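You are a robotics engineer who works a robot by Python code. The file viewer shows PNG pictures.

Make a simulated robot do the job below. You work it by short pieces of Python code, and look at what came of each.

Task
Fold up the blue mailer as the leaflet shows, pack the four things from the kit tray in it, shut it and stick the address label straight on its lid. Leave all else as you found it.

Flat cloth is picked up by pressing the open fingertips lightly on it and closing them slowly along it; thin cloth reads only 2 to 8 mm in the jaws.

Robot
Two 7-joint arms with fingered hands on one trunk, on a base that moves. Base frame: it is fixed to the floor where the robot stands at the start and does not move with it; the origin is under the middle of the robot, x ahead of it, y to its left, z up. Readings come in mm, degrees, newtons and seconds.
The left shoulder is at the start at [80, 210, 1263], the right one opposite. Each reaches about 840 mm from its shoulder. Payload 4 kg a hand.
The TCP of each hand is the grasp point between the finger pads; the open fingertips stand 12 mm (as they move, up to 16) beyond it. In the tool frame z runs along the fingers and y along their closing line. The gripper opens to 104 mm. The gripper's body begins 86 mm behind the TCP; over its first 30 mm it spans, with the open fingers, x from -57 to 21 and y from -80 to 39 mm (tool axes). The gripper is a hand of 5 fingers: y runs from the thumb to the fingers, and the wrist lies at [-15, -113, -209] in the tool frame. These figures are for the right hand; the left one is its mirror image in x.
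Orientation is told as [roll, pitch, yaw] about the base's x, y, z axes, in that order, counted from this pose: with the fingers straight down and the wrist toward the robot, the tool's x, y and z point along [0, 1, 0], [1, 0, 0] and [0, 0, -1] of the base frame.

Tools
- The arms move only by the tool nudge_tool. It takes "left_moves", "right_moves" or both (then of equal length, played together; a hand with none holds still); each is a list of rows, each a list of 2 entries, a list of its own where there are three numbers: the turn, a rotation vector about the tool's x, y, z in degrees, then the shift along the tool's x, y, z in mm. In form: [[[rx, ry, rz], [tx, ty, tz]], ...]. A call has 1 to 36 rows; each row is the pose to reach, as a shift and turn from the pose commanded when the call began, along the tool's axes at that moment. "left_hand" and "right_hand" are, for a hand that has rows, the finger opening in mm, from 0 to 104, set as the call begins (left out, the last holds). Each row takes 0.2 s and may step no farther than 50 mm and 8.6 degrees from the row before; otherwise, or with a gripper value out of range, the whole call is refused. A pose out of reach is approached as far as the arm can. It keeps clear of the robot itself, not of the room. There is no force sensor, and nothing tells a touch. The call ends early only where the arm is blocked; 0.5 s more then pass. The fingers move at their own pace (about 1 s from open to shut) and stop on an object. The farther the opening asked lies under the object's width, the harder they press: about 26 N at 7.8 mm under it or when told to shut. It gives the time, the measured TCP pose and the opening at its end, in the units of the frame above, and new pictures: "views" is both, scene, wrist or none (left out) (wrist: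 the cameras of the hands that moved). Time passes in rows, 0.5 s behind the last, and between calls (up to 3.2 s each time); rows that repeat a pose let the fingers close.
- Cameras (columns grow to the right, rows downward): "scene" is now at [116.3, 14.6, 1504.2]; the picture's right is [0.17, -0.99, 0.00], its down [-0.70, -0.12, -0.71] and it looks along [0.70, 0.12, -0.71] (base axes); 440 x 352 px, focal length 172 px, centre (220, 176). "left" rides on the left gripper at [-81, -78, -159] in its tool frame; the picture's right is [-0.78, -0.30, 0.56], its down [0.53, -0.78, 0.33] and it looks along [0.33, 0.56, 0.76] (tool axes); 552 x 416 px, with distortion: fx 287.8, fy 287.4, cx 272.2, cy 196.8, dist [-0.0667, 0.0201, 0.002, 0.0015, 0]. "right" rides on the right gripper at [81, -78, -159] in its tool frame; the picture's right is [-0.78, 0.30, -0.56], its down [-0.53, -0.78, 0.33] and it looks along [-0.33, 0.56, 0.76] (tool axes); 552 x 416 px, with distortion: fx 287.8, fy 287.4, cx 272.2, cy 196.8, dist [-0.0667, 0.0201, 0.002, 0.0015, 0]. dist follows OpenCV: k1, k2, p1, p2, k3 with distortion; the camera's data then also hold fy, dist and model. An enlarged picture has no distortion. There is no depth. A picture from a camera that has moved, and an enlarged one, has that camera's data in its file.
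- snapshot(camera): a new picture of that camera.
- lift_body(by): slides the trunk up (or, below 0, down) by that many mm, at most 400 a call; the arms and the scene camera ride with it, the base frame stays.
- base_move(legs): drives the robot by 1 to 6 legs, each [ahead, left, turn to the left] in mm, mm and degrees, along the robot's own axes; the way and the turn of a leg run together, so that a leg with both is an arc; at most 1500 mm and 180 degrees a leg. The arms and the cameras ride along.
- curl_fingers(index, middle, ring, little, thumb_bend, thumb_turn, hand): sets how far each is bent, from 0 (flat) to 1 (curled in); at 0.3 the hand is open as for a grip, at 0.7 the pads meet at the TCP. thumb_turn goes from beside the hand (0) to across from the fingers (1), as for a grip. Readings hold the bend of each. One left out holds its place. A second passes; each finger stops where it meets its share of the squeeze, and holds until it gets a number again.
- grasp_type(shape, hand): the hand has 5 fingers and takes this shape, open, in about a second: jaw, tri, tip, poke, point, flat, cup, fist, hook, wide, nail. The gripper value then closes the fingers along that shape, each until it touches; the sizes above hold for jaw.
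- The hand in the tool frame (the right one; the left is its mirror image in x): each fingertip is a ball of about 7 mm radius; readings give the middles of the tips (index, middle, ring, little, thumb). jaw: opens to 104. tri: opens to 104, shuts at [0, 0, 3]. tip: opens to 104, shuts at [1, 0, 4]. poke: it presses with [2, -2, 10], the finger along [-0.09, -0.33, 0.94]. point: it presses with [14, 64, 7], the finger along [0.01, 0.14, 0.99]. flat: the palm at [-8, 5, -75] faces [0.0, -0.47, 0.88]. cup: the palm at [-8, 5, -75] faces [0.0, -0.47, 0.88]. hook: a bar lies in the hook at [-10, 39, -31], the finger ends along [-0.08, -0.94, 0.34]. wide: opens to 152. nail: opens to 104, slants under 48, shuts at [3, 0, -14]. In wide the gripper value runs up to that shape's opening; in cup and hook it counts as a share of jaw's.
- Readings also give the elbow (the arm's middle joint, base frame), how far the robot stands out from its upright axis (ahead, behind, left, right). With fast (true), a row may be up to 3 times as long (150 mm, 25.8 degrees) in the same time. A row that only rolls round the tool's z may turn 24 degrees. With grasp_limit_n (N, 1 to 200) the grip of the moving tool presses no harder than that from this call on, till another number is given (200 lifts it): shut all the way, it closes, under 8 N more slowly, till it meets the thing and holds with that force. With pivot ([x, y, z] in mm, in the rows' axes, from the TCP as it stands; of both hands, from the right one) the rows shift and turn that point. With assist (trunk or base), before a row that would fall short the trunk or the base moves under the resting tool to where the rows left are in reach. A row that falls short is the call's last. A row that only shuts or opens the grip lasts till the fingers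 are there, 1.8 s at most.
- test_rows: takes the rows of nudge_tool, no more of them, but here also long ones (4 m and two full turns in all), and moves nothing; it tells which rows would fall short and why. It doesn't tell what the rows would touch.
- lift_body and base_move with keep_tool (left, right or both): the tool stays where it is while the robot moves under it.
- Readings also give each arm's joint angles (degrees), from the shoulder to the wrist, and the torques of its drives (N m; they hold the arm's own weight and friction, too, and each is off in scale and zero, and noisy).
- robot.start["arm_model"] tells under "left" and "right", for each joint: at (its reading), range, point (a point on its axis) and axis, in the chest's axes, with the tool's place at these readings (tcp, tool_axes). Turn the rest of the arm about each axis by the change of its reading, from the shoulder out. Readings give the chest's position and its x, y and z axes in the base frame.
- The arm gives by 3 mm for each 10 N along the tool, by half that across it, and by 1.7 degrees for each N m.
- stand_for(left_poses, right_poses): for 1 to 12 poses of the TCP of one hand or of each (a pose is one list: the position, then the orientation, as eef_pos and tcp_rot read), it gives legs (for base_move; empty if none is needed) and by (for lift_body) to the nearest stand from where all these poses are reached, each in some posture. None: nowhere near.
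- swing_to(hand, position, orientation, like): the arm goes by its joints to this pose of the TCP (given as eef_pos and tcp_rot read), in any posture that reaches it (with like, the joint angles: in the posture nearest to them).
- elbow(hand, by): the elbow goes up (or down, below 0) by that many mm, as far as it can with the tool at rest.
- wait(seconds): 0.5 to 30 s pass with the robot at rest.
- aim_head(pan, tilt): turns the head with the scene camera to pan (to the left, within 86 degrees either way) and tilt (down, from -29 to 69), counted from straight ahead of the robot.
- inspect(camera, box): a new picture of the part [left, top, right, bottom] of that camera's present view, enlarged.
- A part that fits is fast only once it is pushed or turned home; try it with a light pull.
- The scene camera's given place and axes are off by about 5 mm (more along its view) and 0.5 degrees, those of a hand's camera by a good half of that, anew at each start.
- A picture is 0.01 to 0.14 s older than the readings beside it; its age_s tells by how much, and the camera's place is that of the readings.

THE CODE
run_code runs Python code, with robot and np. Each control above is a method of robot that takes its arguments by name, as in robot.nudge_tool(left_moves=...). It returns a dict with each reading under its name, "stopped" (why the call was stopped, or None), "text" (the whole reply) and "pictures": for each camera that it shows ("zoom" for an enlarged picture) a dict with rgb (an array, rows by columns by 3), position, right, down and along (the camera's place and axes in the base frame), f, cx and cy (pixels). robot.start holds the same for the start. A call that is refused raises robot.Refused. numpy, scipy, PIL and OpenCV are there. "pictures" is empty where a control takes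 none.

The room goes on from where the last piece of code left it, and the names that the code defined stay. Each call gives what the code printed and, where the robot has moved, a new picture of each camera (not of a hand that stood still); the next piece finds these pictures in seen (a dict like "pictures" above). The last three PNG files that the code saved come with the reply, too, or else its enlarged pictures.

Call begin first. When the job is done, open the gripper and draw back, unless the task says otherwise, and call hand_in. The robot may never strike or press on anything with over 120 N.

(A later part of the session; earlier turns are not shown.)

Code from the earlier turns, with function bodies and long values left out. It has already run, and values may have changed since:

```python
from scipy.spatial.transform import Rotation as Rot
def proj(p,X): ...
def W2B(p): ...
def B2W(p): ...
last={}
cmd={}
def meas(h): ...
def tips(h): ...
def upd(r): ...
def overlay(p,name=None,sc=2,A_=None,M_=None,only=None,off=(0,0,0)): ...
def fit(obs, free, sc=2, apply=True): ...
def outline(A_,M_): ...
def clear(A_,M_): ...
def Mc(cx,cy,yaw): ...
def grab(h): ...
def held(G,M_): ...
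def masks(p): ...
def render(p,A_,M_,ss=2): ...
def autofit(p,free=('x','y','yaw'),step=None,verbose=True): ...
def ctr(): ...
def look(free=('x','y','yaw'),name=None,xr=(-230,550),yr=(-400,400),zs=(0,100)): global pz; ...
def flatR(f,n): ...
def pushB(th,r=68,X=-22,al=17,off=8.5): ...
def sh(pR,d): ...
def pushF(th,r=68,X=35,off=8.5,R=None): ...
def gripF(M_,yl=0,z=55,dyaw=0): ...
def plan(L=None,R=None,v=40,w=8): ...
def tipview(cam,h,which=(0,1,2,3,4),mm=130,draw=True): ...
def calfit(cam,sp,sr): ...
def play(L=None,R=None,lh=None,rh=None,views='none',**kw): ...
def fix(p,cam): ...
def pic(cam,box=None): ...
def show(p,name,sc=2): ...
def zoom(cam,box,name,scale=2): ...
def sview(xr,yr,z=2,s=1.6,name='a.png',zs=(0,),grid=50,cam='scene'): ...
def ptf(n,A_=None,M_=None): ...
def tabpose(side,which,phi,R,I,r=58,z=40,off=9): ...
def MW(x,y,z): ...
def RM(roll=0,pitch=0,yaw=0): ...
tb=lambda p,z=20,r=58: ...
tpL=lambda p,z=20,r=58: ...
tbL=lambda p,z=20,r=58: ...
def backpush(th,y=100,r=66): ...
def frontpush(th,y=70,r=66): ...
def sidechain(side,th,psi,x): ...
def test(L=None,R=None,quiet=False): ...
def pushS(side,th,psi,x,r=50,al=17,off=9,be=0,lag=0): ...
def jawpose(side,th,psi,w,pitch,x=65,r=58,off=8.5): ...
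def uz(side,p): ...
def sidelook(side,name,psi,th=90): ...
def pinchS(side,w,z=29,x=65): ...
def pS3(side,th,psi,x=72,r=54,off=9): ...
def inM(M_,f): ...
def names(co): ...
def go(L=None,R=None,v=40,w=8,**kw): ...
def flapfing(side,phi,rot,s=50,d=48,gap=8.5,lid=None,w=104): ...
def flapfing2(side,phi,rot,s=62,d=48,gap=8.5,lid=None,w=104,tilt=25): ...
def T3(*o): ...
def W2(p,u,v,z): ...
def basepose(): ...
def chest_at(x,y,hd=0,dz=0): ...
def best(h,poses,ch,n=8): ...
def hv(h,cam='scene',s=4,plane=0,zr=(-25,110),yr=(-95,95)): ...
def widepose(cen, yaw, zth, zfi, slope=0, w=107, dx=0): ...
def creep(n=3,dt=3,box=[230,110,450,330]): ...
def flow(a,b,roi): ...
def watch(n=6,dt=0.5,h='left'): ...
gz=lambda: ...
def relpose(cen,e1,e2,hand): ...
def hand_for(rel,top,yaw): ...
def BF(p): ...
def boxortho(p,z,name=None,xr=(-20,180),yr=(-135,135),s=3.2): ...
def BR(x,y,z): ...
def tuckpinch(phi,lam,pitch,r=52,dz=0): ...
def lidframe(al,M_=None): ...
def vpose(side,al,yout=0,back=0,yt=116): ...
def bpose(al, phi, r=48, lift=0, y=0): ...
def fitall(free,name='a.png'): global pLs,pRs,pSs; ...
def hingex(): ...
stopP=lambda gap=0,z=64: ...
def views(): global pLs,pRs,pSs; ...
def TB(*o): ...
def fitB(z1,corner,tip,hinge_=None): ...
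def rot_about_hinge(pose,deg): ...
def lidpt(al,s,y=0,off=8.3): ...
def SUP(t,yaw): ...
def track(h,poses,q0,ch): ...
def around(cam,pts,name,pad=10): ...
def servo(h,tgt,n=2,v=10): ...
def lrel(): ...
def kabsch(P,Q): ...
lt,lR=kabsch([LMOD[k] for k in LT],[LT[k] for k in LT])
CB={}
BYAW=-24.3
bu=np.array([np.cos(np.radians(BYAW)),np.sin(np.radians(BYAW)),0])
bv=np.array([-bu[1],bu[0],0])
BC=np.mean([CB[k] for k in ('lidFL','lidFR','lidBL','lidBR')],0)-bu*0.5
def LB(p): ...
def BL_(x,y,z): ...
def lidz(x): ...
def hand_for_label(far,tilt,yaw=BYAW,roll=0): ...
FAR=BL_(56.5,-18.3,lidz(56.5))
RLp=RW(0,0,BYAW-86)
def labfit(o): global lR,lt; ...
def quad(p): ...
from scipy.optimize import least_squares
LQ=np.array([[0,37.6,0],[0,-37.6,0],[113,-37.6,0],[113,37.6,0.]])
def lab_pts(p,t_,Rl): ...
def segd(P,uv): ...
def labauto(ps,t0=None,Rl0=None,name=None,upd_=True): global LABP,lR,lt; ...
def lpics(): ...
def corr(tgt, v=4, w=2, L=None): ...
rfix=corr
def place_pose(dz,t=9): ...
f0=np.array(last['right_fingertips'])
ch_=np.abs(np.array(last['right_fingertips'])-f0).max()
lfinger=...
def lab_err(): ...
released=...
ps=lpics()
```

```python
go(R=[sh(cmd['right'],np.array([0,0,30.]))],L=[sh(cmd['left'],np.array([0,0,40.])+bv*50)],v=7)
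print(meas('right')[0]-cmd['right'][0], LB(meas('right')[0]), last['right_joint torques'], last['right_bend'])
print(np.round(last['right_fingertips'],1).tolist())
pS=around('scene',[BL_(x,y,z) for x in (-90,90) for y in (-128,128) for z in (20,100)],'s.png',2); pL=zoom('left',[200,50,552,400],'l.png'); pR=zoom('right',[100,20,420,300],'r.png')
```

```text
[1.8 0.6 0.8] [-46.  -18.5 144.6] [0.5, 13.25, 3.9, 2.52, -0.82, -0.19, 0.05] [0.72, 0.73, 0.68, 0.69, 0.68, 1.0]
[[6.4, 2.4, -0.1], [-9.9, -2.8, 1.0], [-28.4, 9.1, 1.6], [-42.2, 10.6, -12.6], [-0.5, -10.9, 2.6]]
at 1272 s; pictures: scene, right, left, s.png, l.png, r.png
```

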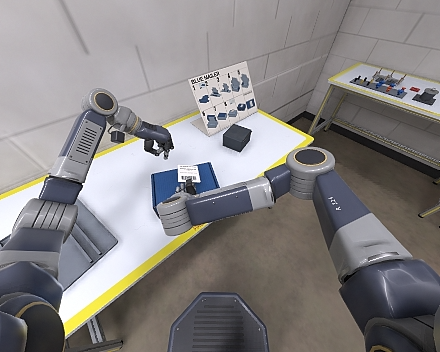

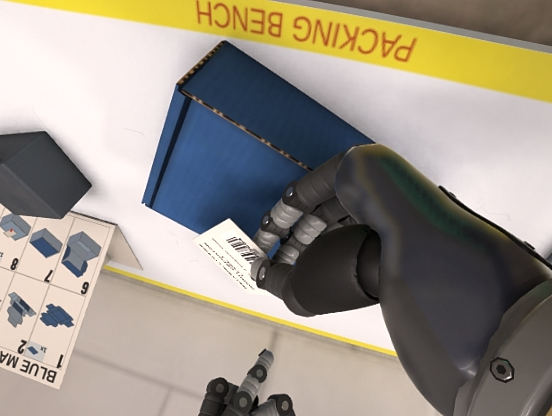

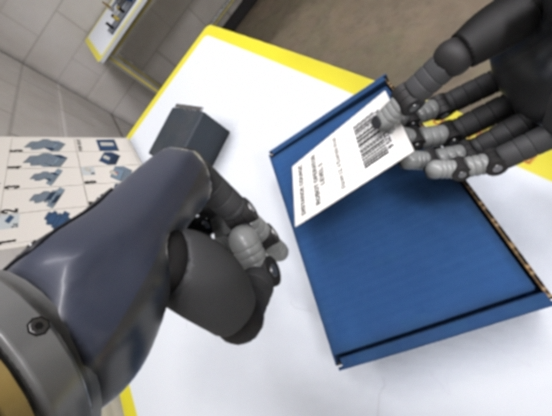

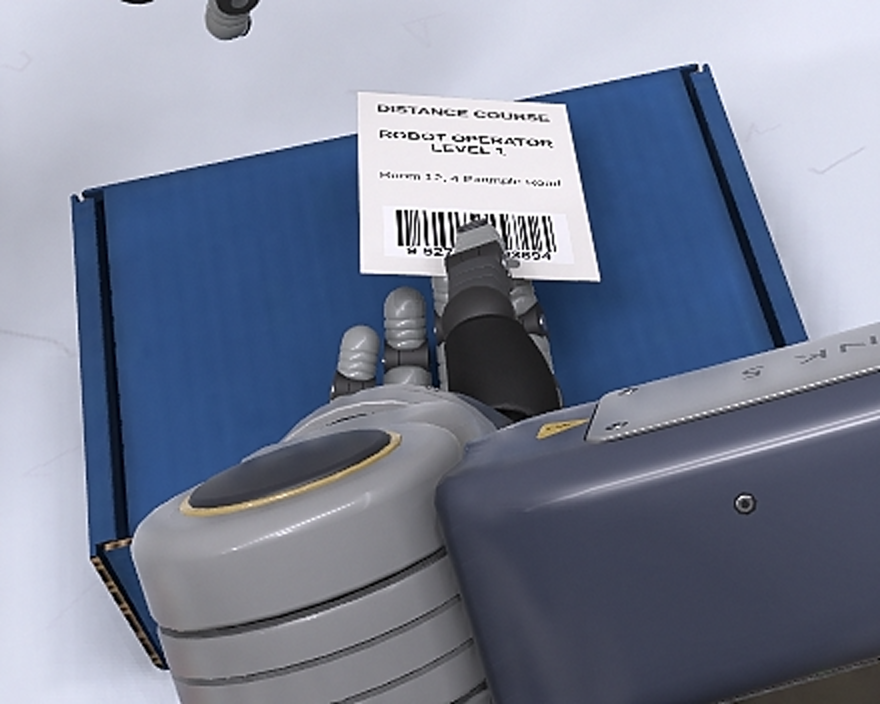

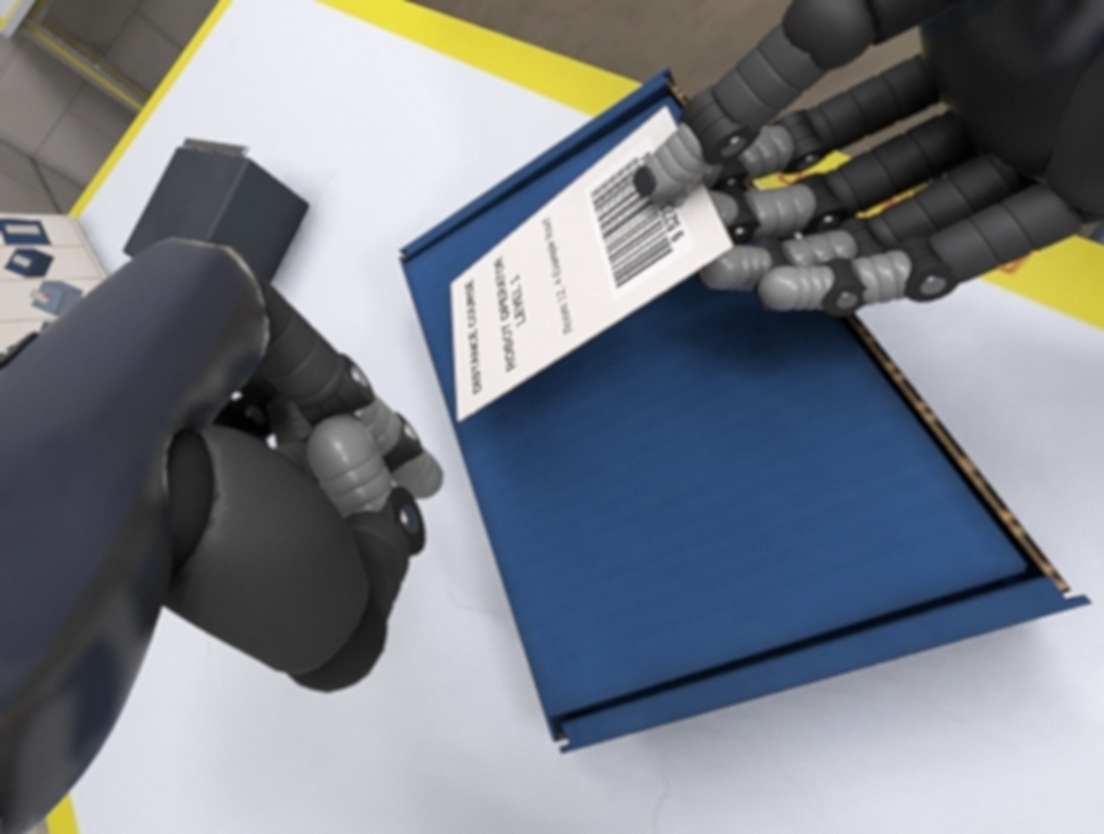

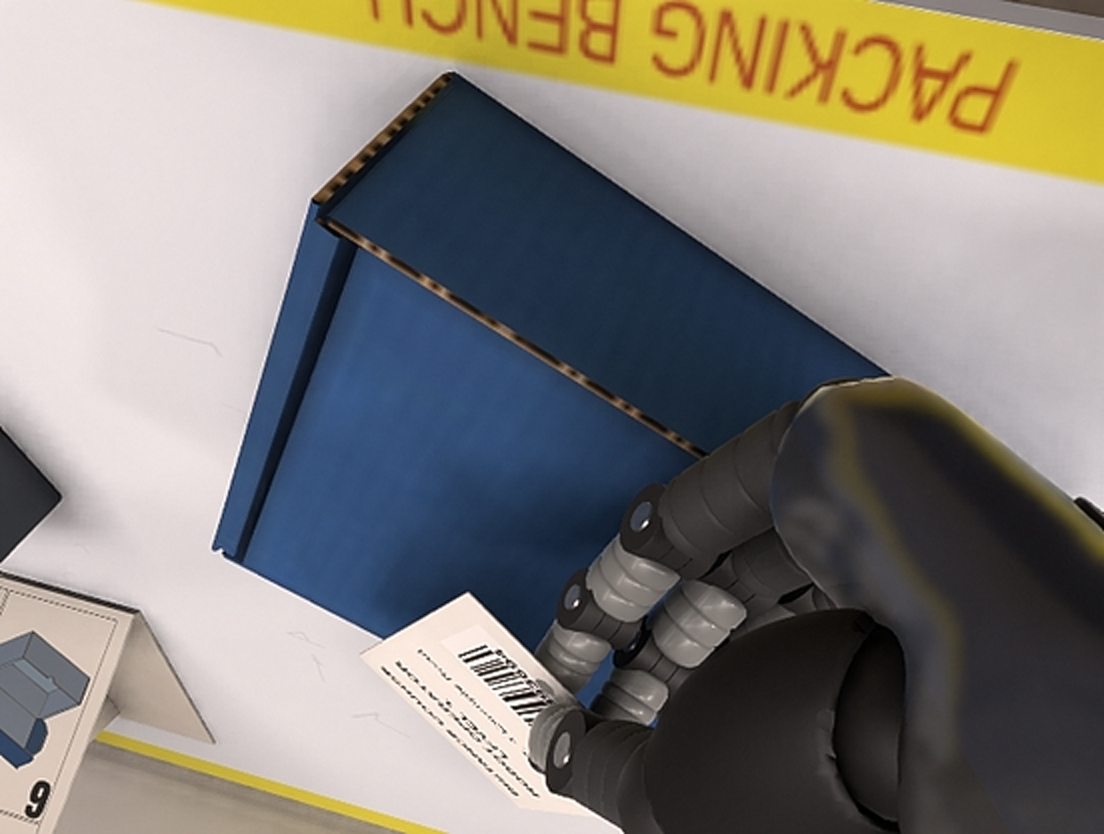

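```python
p_,R_=meas('right')
def ray_tool(p,u,v,xp):
    u=(u+.5)/2-.5; v=(v+.5)/2-.5
    d=np.array(p['along'])+np.array(p['right'])*(u-p['cx'])/p['f']+np.array(p['down'])*(v-p['cy'])/p['f']
    o=B2W(np.array(p['position'])); d=B2W(np.array(p['position'])+d)-o
    o=R_.T@(o-p_); d=R_.T@d; return o+d*(xp-o[0])/d[0]
for nm,p,u,v,xp in (('idx PIP',pR,641,517,17),('idx DIP',pR,573,603,15),('idx PIP',pL,808,160,0),('mid PIP',pL,829,213,-19),('mid DIP',pL,740,232,-18),('lit DIP',pL,845,298,-51),('lit PIP',pL,928,283,-52)):
    print(nm,ray_tool(p,u,v,xp))
_=labfit({'FL':((pS,360,273),(pL,734,246)),'FR':((pS,601,282),(pL,668,107),(pR,469,592)),'BL':((pS,358,92),(pL,459,421),(pR,524,808)),'BR':((pS,566,103),(pL,451,282),(pR,360,654))}); print(lt)
o={'lidFL':((pS,128,540),(pL,1028,571)),'lidBL':((pS,103,187),(pL,552,716)),'lidBR':((pS,681,68),(pL,406,261),(pR,243,565)),'outBL':((pS,72,196),(pL,562,753)),'outBR':((pS,707,64),(pL,400,250),(pR,212,549)),'outFL':((pS,89,558),(pL,1089,600)),'outFR':((pL,667,69),(pR,313,202)),'frontL':((pS,104,548),(pL,1066,589)),'frontR':((pL,672,81),(pR,319,220))}
for k,v in o.items():
    X,res=T3(*v); CB[k]=X; print(k,LB(X),res)
```

```text
idx PIP [ 17.   23.1 -34.9]
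idx DIP [ 15.    9.4 -13.6]
idx PIP [  0.   20.1 -32.8]
mid PIP [-19.   23.6 -30.8]
mid DIP [-18.   11.   -6.9]
lit DIP [-51.   14.7 -23.7]
lit PIP [-52.   25.4 -43.2]
FL [-45.6  18.7 159.2] [1.0, 1.0]
FR [-56.  -53.6 142.6] [1.6, 0.9, 1.3]
BL [ 62.3  12.6 132.2] [1.9, 1.6, 2.0]
BR [ 53.4 -61.6 113.4] [1.0, 1.1, 1.4]
label rpy [ 14.   14.5 -28.1] far [ 58.1 -24.6 122.7] near [-51.1 -17.3 151. ]
[-0.3 -5.8 -5.9]
lidFL [-68.5 113.3  76.5] [0.7, 0.7]
lidBL [ 84.6 112.6  85.9] [0.2, 0.2]
lidBR [  83.4 -112.2   87.7] [1.0, 0.2, 1.2]
outBL [ 86.7 124.7  82.5] [0.5, 0.5]
outBR [  85.6 -123.8   85.6] [0.7, 0.2, 0.5]
outFL [-75.2 124.4  81.6] [1.0, 1.0]
outFR [ -73.6 -125.5   82.9] [0.6, 0.6]
frontL [-72.5 120.1  81.1] [0.6, 0.6]
frontR [ -71.5 -121.2   81.9] [1.9, 1.9]
at 1272 s; pictures: none, as the robot has not moved
```

```python
BC=BC+bu*7.5; BYAW=-24.1
bu=np.array([np.cos(np.radians(BYAW)),np.sin(np.radians(BYAW)),0]); bv=np.array([-bu[1],bu[0],0])
def lidz(x): return 82.2+x*0.055
FAR=BL_(56.5,-18.3,lidz(56.5))
KN=np.array([[6,23,-34],[-11,28,-35],[-28,32,-36],[-43,25,-43],[-28,20,-14],[-43,15,-24.]])
def knuck(P): return LB(P[0]+KN@P[1].T)-[0,0,10]
P2=hand_for_label(FAR,26.5); print(LB(P2[0]),knuck(P2))
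P1=hand_for_label(FAR+[0,0,22],26.5); P3=hand_for_label(FAR+[0,0,7],26.5)
print(test(R=[P1,P3,P2,sh(P2,-bu*60)]))
go(R=[P1,P3],v=5,w=2.5)
print(meas('right')[0]-cmd['right'][0], LB(meas('right')[0]), last['right_joint torques']); print(np.round(last['right_fingertips'],1).tolist())
go(L=[lfinger(BL_(62,10,135))],v=20)
lp=[BL_(x,y,z) for x in (-70,85) for y in (-70,35) for z in (80,150)]
pS=around('scene',lp,'s.png',2); pL=around('left',lp,'l.png',2); pR=zoom('right',[160,190,320,310],'r.png')
```

```text
[-40.8 -19.9 128.7] [[-79.9 -30.2 109.7]
 [-83.1 -15.  101.1]
 [-86.    0.5  93.4]
 [-91.1  17.   98.1]
 [-61.4   2.6  97.6]
 [-70.   18.8 101.4]]
every row is in reach
True
[1.6 0.3 2.3] [-39.5 -19.  138. ] [0.73, 13.03, 3.82, 1.94, -0.75, -0.09, 0.03]
[[6.4, 2.4, -0.1], [-9.9, -2.8, 1.0], [-28.4, 9.1, 1.6], [-42.2, 10.6, -12.6], [-0.5, -10.9, 2.6]]
at 1276 s; pictures: scene, right, left, s.png, l.png, r.png
```

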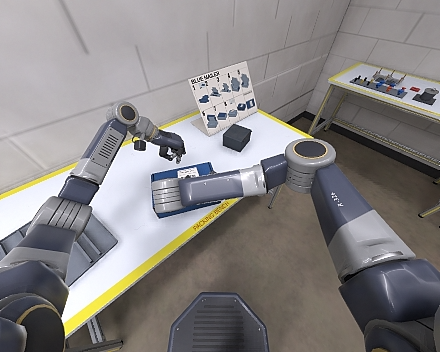

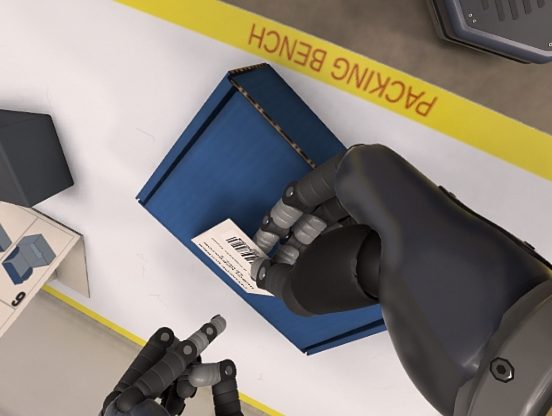

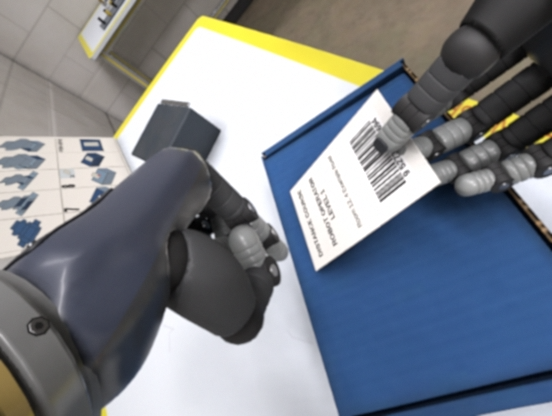

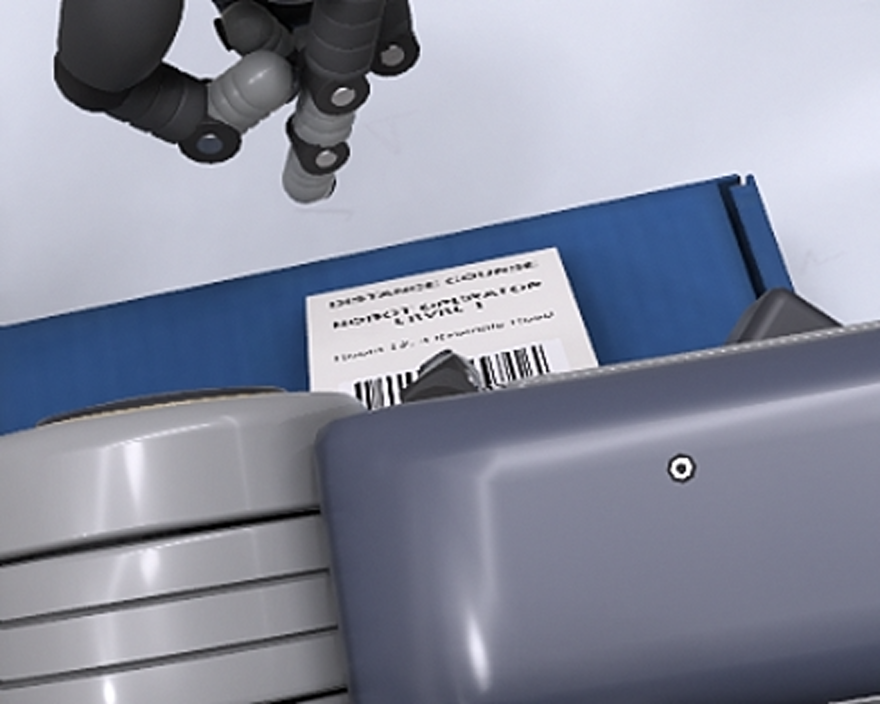

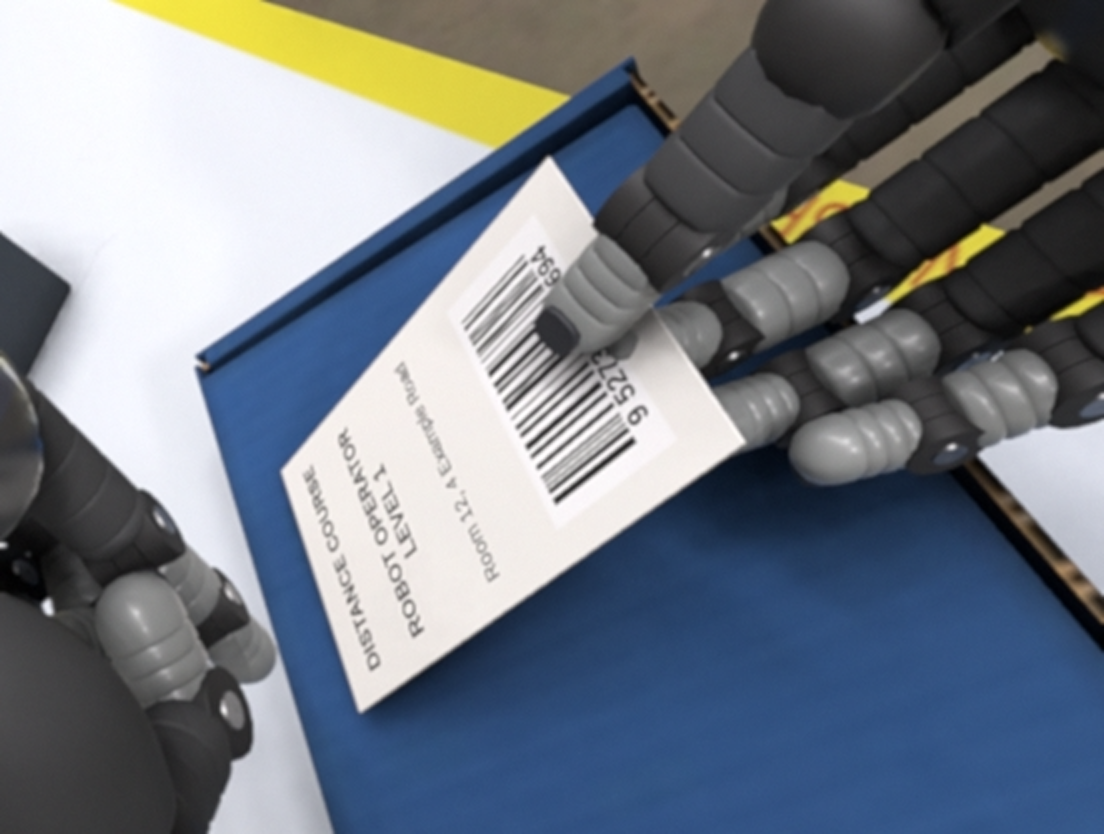

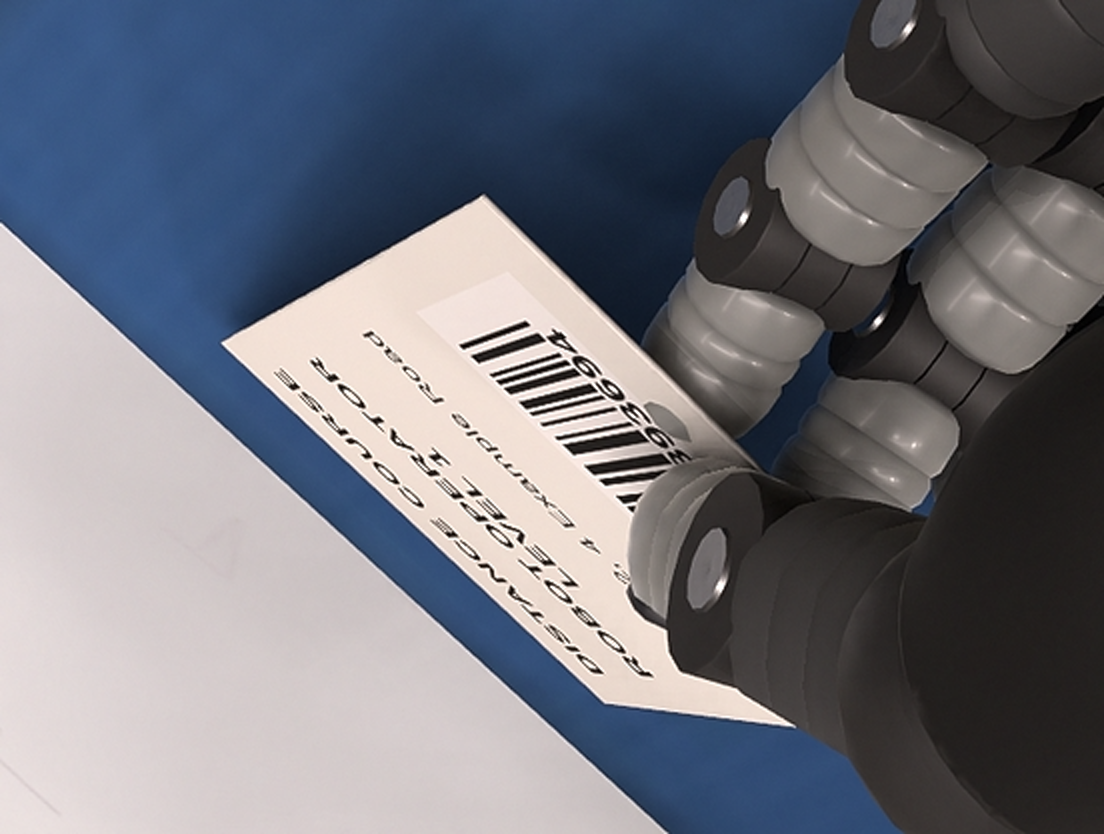

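```python
p_,R_=meas('right'); print('pred',LB(p_+R_@lt+LQ@(R_@lR).T))
lt0,lR0=lt.copy(),lR.copy()
t_,Rl=labfit({'FR':((pL,550,156),(pR,485,195)),'BL':((pS,305,296),(pL,361,712),(pR,604,704)),'BR':((pS,555,247),(pL,281,472),(pR,221,343))}); print(lt)
# fit with all image points
obs=[(pL,1,550,156),(pR,1,485,195),(pS,3,305,296),(pL,3,361,712),(pR,3,604,704),(pS,2,555,247),(pL,2,281,472),(pR,2,221,343),(pL,0,747,446)]
def ptfit(obs,t0,R0_):
    def pose(x): return t0+x[:3],Rot.from_rotvec(np.radians(x[3:])).as_matrix()@R0_
    def f(x):
        t_,Rl=pose(x); o=[]
        for p,k,u,v in obs:
            X=W2B(t_+Rl@LQ[k]); d=(X-p['position'])@p['along']; o+=list((proj(p,X)[0]-[(u+.5)/2-.5,(v+.5)/2-.5])*d/p['f'])
        return np.array(o)
    s=least_squares(f,np.zeros(6)); t_,Rl=pose(s.x); e=Rot.from_matrix(Rl).as_euler('xyz',degrees=True)
    print('roll %.1f tilt %.1f yaw-box %.1f'%(e[0],e[1],e[2]-BYAW),'far',LB(t_+Rl@[113,0,0]),'near',LB(t_),'rms %.2f'%np.sqrt(np.mean(s.fun**2))); return t_,Rl
t_,Rl=ptfit(obs,t_,Rl); lt,lR=R_.T@(t_-p_),R_.T@Rl
print(LB(T3((pS,722,177),(pL,207,367))[0]),LB(T3((pS,750,173),(pL,196,355))[0]))
```

```text
pred [[-43.1  20.4 145. ]
 [-43.5 -54.8 145.1]
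 [ 57.6 -55.3  94.7]
 [ 58.   19.9  94.6]]
FR [-42.9 -55.1 146.5] [0.9, 0.9]
BL [57.8 18.7 94.8] [1.3, 1.4, 1.2]
BR [ 57.8 -57.3  93.7] [1.3, 1.2, 1.0]
label rpy [  0.5  27.7 -24.7] far [ 57.8 -19.1  94.3] near [-42.3 -18.  146.8]
[ 1.  -7.4 -5.5]
roll -0.1 tilt 27.7 yaw-box -1.1 far [ 58.1 -19.2  94. ] near [-42.  -17.3 146.5] rms 0.86
[  73.8 -114.3   90.2] [  77.3 -124.3   86.9]
at 1276 s; pictures: none, as the robot has not moved
```

```python
Rz=Rot.from_euler('z',0.8,degrees=True).as_matrix(); farW=t_+Rl@[113,0,0]
pc,Rc=cmd['right']; new=(farW+Rz@(pc-farW)-bu*1.4+bv*0.9+[0,0,-7.2],Rz@Rc)
go(R=[new],L=[lfinger(BL_(53,-18.3,112))],v=3,w=1)
print(meas('right')[0]-cmd['right'][0], LB(meas('right')[0]), last['right_joint torques']); print(np.round(last['right_fingertips'],1).tolist())
tl=tips('left')[0]; go(L=[sh(cmd['left'],BL_(53,-18.3,104)-tl)],v=5)
print(LB(tips('left')[0]),meas('left')[0]-cmd['left'][0])
p_,R_=meas('right'); print('pred',LB(p_+R_@lt+LQ@(R_@lR).T))
pS=around('scene',lp,'s.png',2); pL=zoom('left',[215,70,515,330],'l.png'); pR=zoom('right',[160,190,320,310],'r.png')
```

```text
[ 1.1 -0.1  1.2] [-41.1 -20.1 129.7] [0.45, 13.32, 3.59, 2.2, -0.69, -0.18, 0.08]
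[[6.4, 2.4, -0.1], [-9.9, -2.8, 1.0], [-28.4, 9.1, 1.6], [-42.2, 10.6, -12.6], [-0.5, -10.9, 2.6]]
[ 54.  -18.  104.3] [ 1.5 -0.5  1.9]
pred [[-43.1  19.3 138.2]
 [-43.9 -55.9 138.4]
 [ 56.  -57.2  85.6]
 [ 56.8  18.   85.3]]
at 1280 s; pictures: scene, right, left, s.png, l.png, r.png
```

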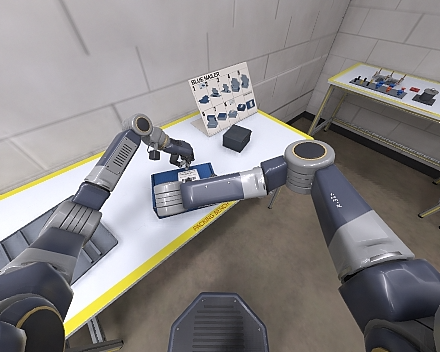

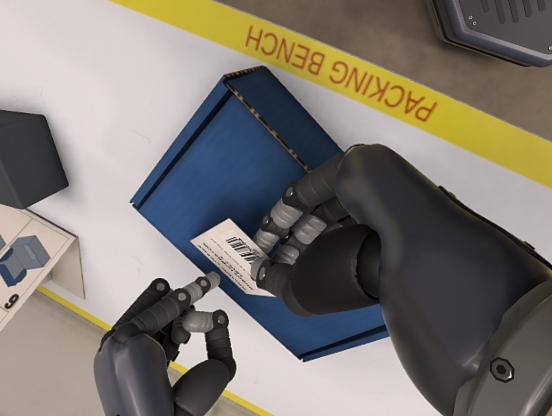

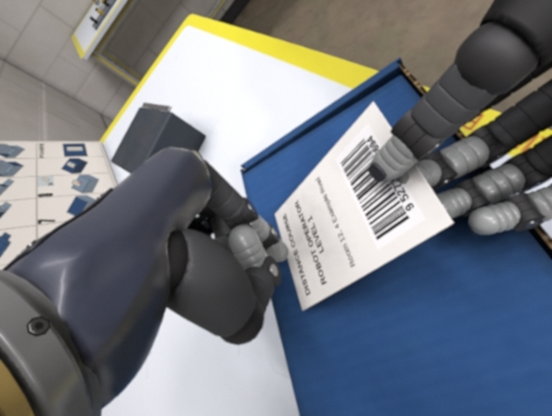

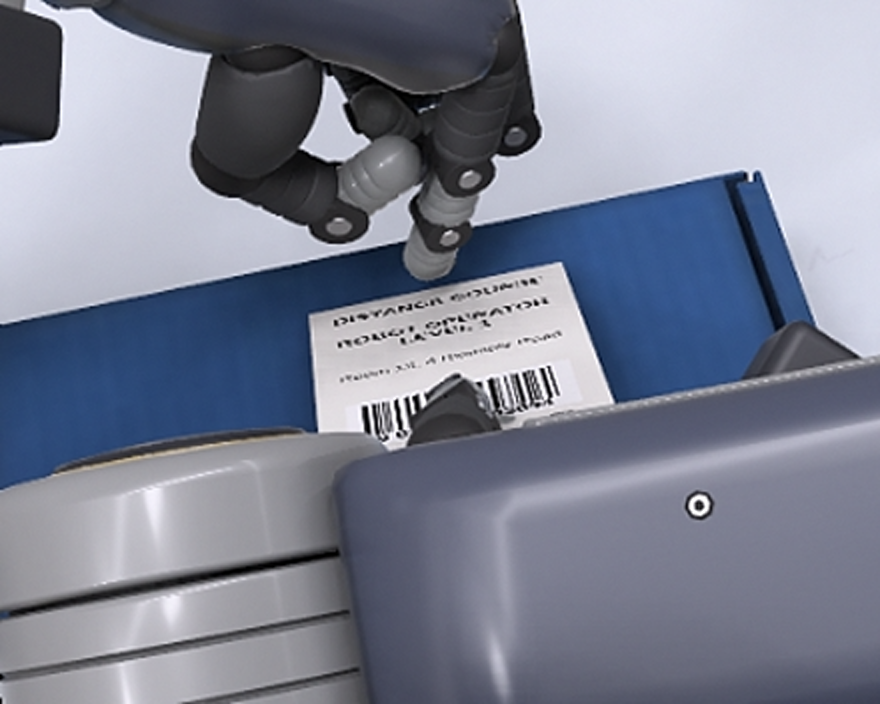

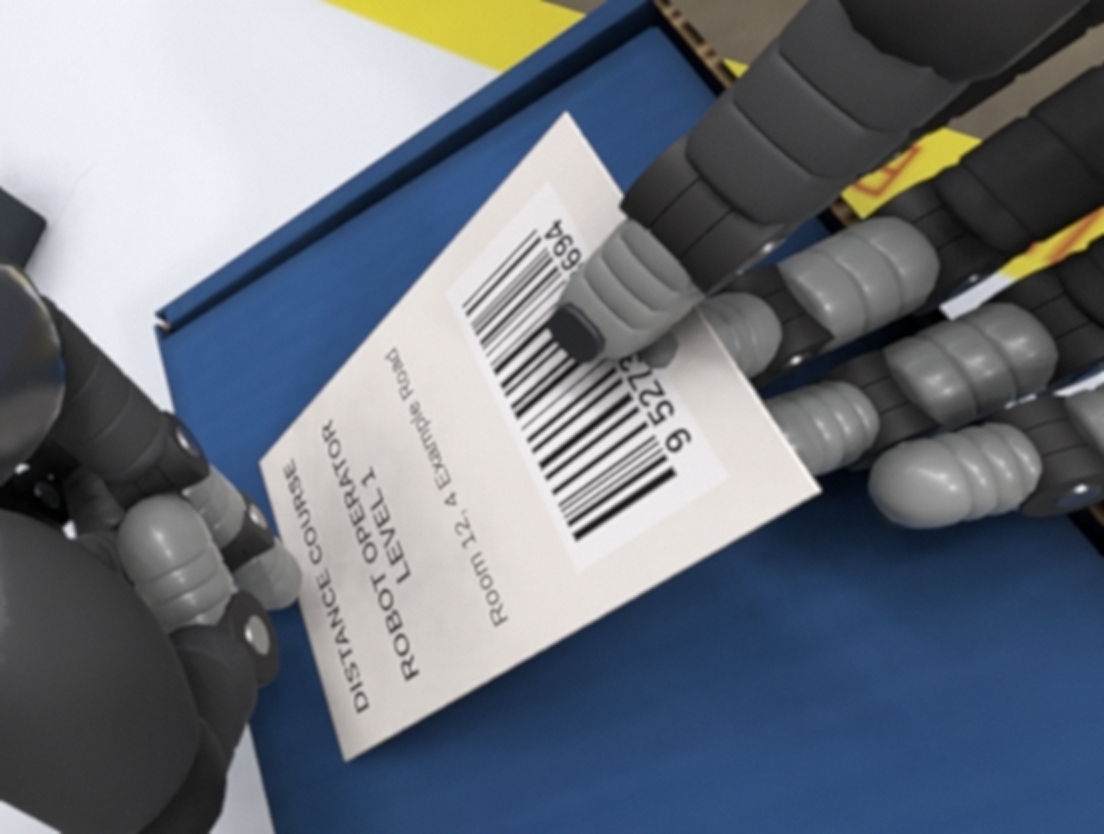

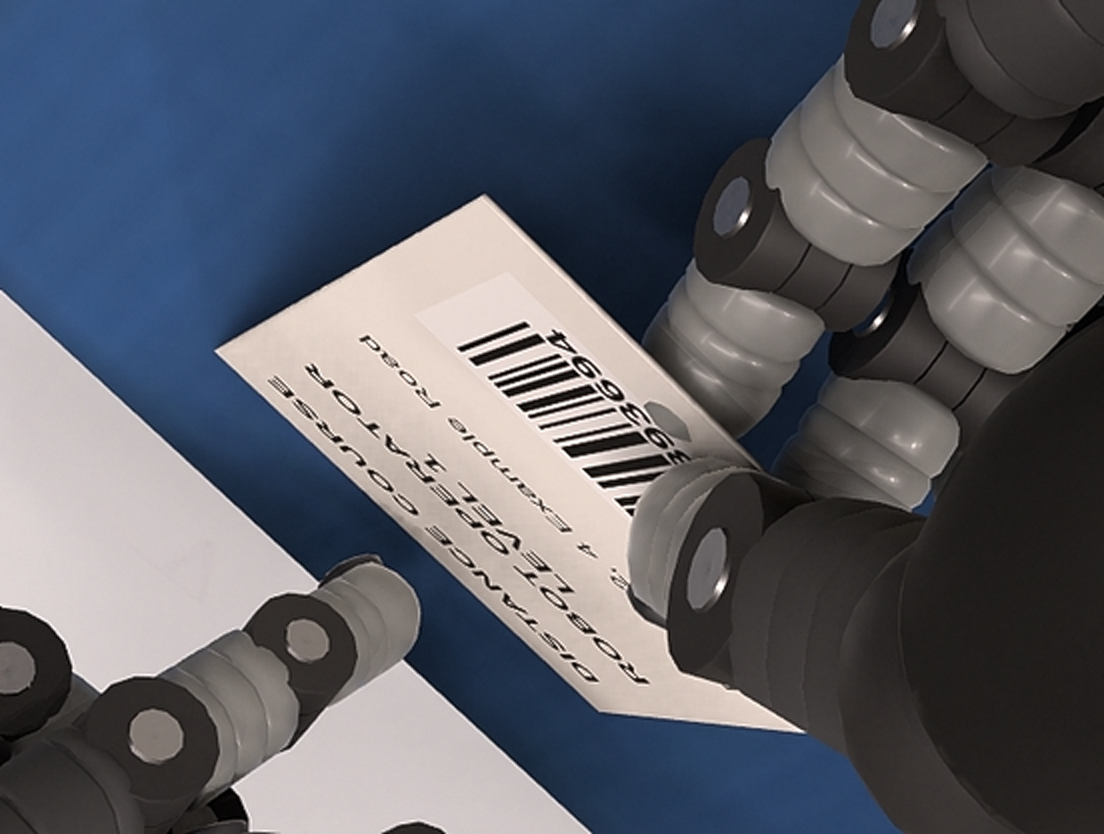

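```python
obs=[(pL,1,567,112),(pR,1,485,195),(pS,3,308,313),(pL,3,346,761),(pR,3,598,712),(pS,2,562,262),(pL,2,259,464),(pR,2,215,351),(pL,0,821,490)]
p_,R_=meas('right'); t_,Rl=ptfit(obs,p_+R_@lt,R_@lR)
a=T3((pS,308,313),(pL,346,761),(pR,598,712))[0]; b=T3((pS,562,262),(pL,259,464),(pR,215,351))[0]; print(LB(a),LB(b))
print('tip',LB(T3((pS,430,255),(pL,268,577),(pR,372,607))[0]),LB(tips('left')[0]))
# far edge against the lid's back edge, both from the scene picture
z=86.5
e1=W2(pS,308,313,z)-W2(pS,562,262,z); e2=W2(pS,0,325,88.5)-W2(pS,723,176,88.5)
print(np.degrees(np.arctan2(e1[1],e1[0]))-90-BYAW,np.degrees(np.arctan2(e2[1],e2[0]))-90-BYAW, LB(W2(pS,435,287,z)),LB(W2(pS,435,235,88.5)))
```

```text
roll -0.1 tilt 26.7 yaw-box -0.5 far [ 56.4 -18.7  86.8] near [-44.5 -17.8 137.6] rms 0.66
[55.1 19.1 88.6] [ 56.9 -57.   85.9]
tip [ 52.9 -18.8 104.1] [ 54.  -18.  104.3]
-0.7065272189373459 0.01357076272957869 [ 56.3 -19.5  86.5] [ 75.6 -23.1  88.5]
at 1280 s; pictures: none, as the robot has not moved
```

```python
Rz=Rot.from_euler('z',0.6,degrees=True).as_matrix(); farW=t_+Rl@[113,0,0]
pc,Rc=cmd['right']; go(R=[(farW+Rz@(pc-farW),Rz@Rc)],L=[sh(cmd['left'],np.array([0,0,-4.5])-bu*0.5)],v=3,w=1)
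print(LB(tips('left')[0]),meas('left')[0]-cmd['left'][0],last['left_joint torques'])
for i in range(5):
    go(L=[sh(cmd['left'],np.array([0,0,-1.8]))],v=3)
    e=meas('left')[0]-cmd['left'][0]
    print(LB(tips('left')[0]),e,last['left_joint torques'],np.round(last['left_fingertips'][0],1),np.round(last['right_fingertips'],1).tolist()[:2])
    if i==0: e0=e[2]
    if e[2]-e0>1.5: break
pS=around('scene',lp,'s.png',2); pL=zoom('left',[215,70,515,330],'l.png'); pR=zoom('right',[160,190,320,310],'r.png')
```

```text
[ 53.5 -18.8  99. ] [ 1.2 -1.3  1.1] [0.11, 10.06, 5.52, 5.9, 0.66, 0.59, 0.2]
[ 53.7 -17.8  98.3] [ 1.8 -0.4  2.2] [0.11, 9.96, 5.59, 5.96, 0.65, 0.58, 0.26] [-1.4  0.7  3.5] [[6.4, 2.4, -0.1], [-9.9, -2.8, 1.0]]
[ 53.4 -19.4  96.9] [ 0.8 -1.8  2.6] [-0.23, 9.48, 5.06, 5.27, 0.58, 0.41, 0.27] [-1.4  0.7  3.5] [[6.4, 2.4, -0.1], [-9.9, -2.8, 1.0]]
[ 52.6 -19.2  97.7] [ 1.  -2.3  4. ] [-0.08, 8.95, 4.5, 4.75, 0.51, 0.18, 0.16] [-2.4  0.   2.3] [[6.4, 2.4, -0.1], [-9.9, -2.8, 1.0]]
at 1283 s; pictures: scene, left, s.png, l.png, r.png
```

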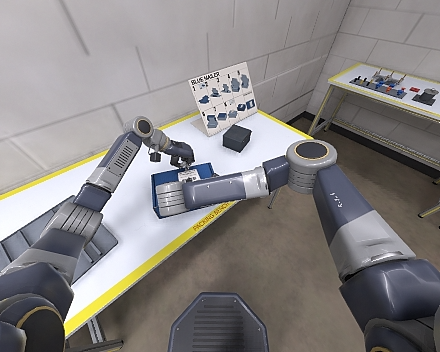

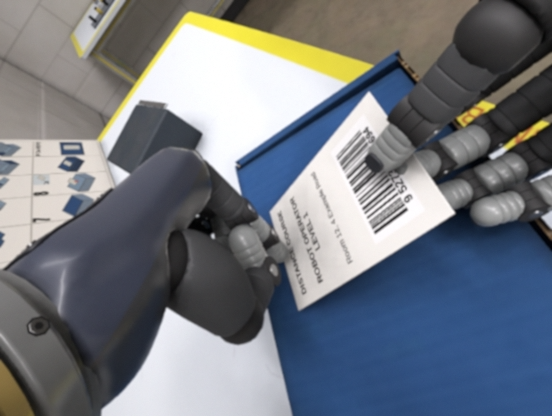

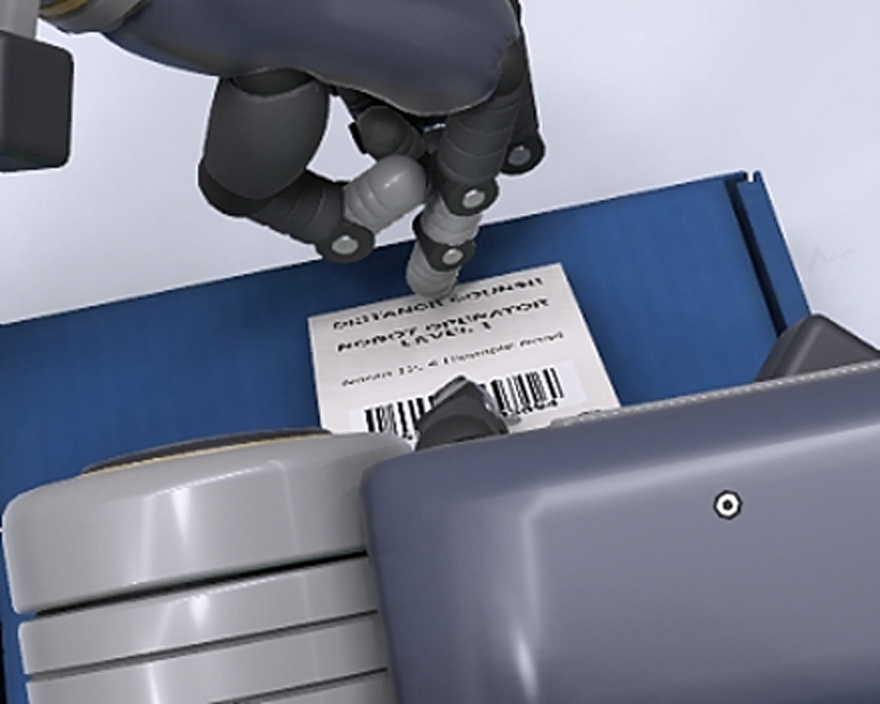

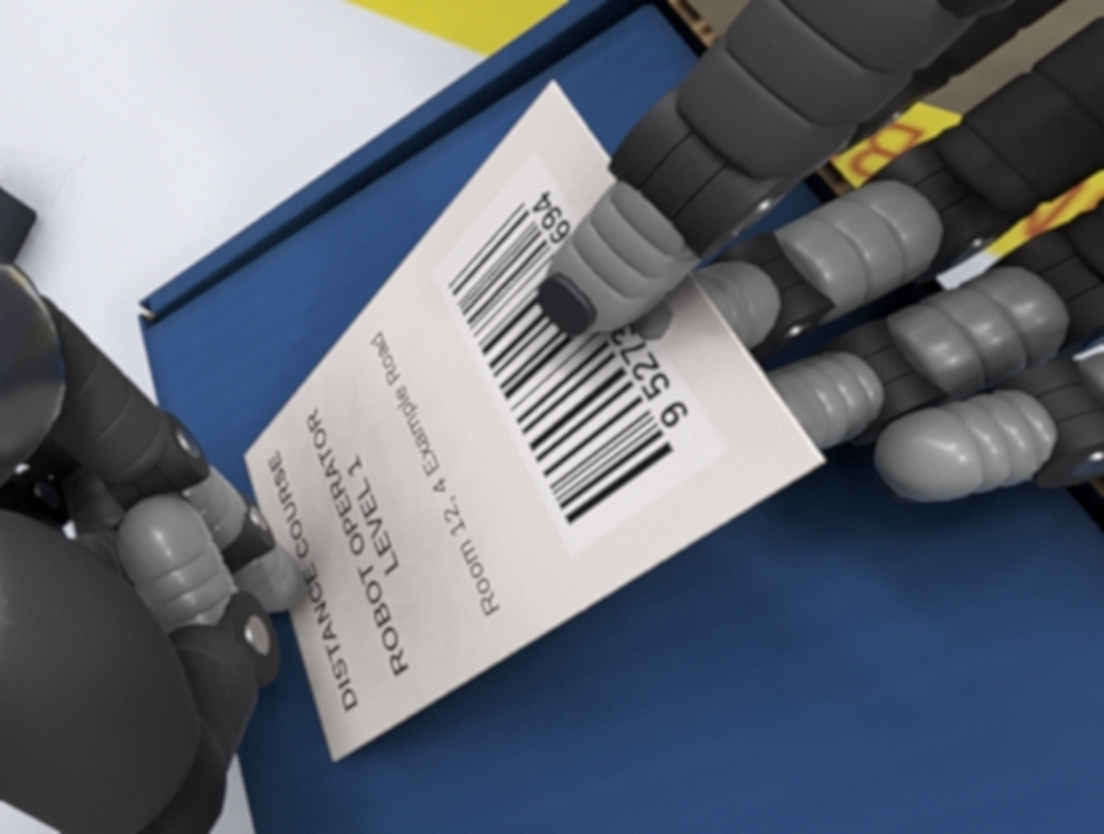

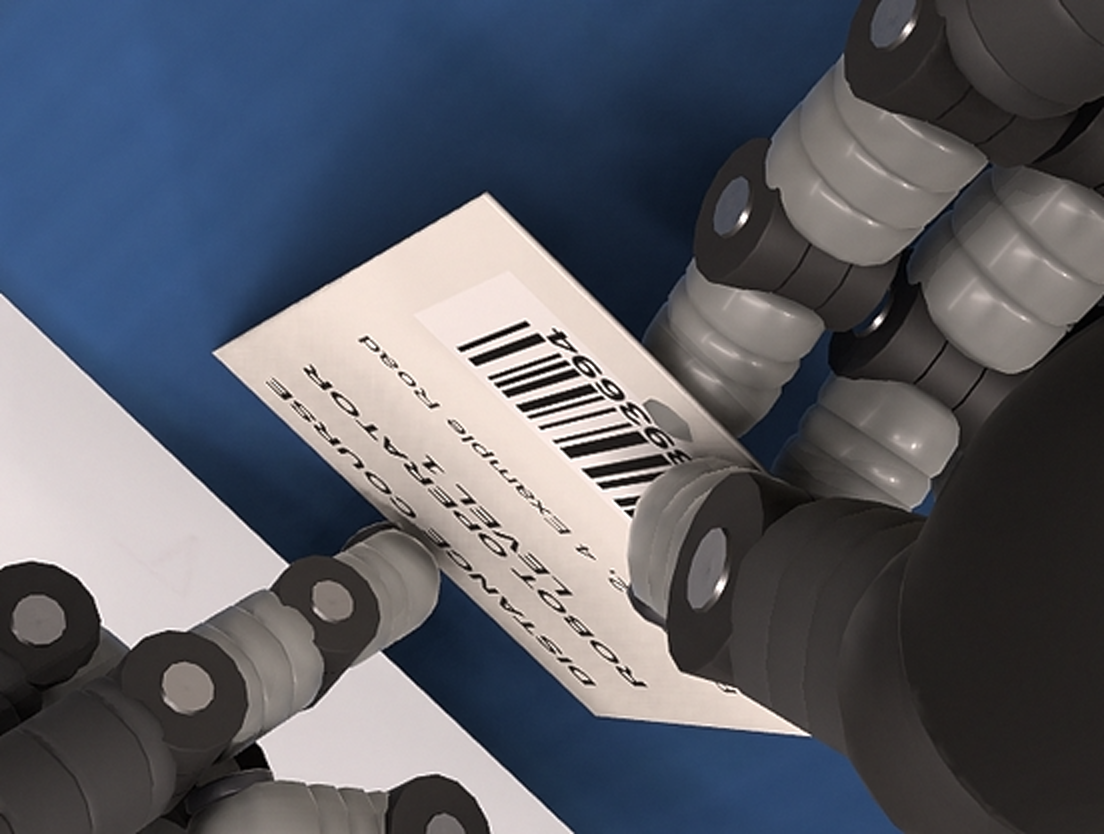

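```python
go(L=[sh(cmd['left'],np.array([0,0,-1.8]))],v=3)
print(LB(tips('left')[0]),meas('left')[0]-cmd['left'][0],last['left_joint torques'])
upd(robot.curl_fingers(hand='right',thumb_bend=.63,thumb_turn=1.0))
print(np.round(last['right_fingertips'],1).tolist(), LB(tips('left')[0]))
pS=around('scene',lp,'s.png',2); pL=zoom('left',[215,70,515,330],'l.png'); pR=zoom('right',[160,190,320,310],'r.png')
```

```text
[ 51.3 -17.6  96.8] [ 0.3 -0.3  4.9] [0.14, 8.08, 3.19, 3.82, 0.28, -0.22, 0.14]
[[6.4, 2.4, -0.1], [-10.4, -1.2, 0.8], [-28.0, 9.1, -0.4], [-42.2, 10.6, -12.6], [-0.4, -17.4, 2.8]] [ 51.3 -17.3  96.9]
at 1284 s; pictures: scene, right, s.png, l.png, r.png
```

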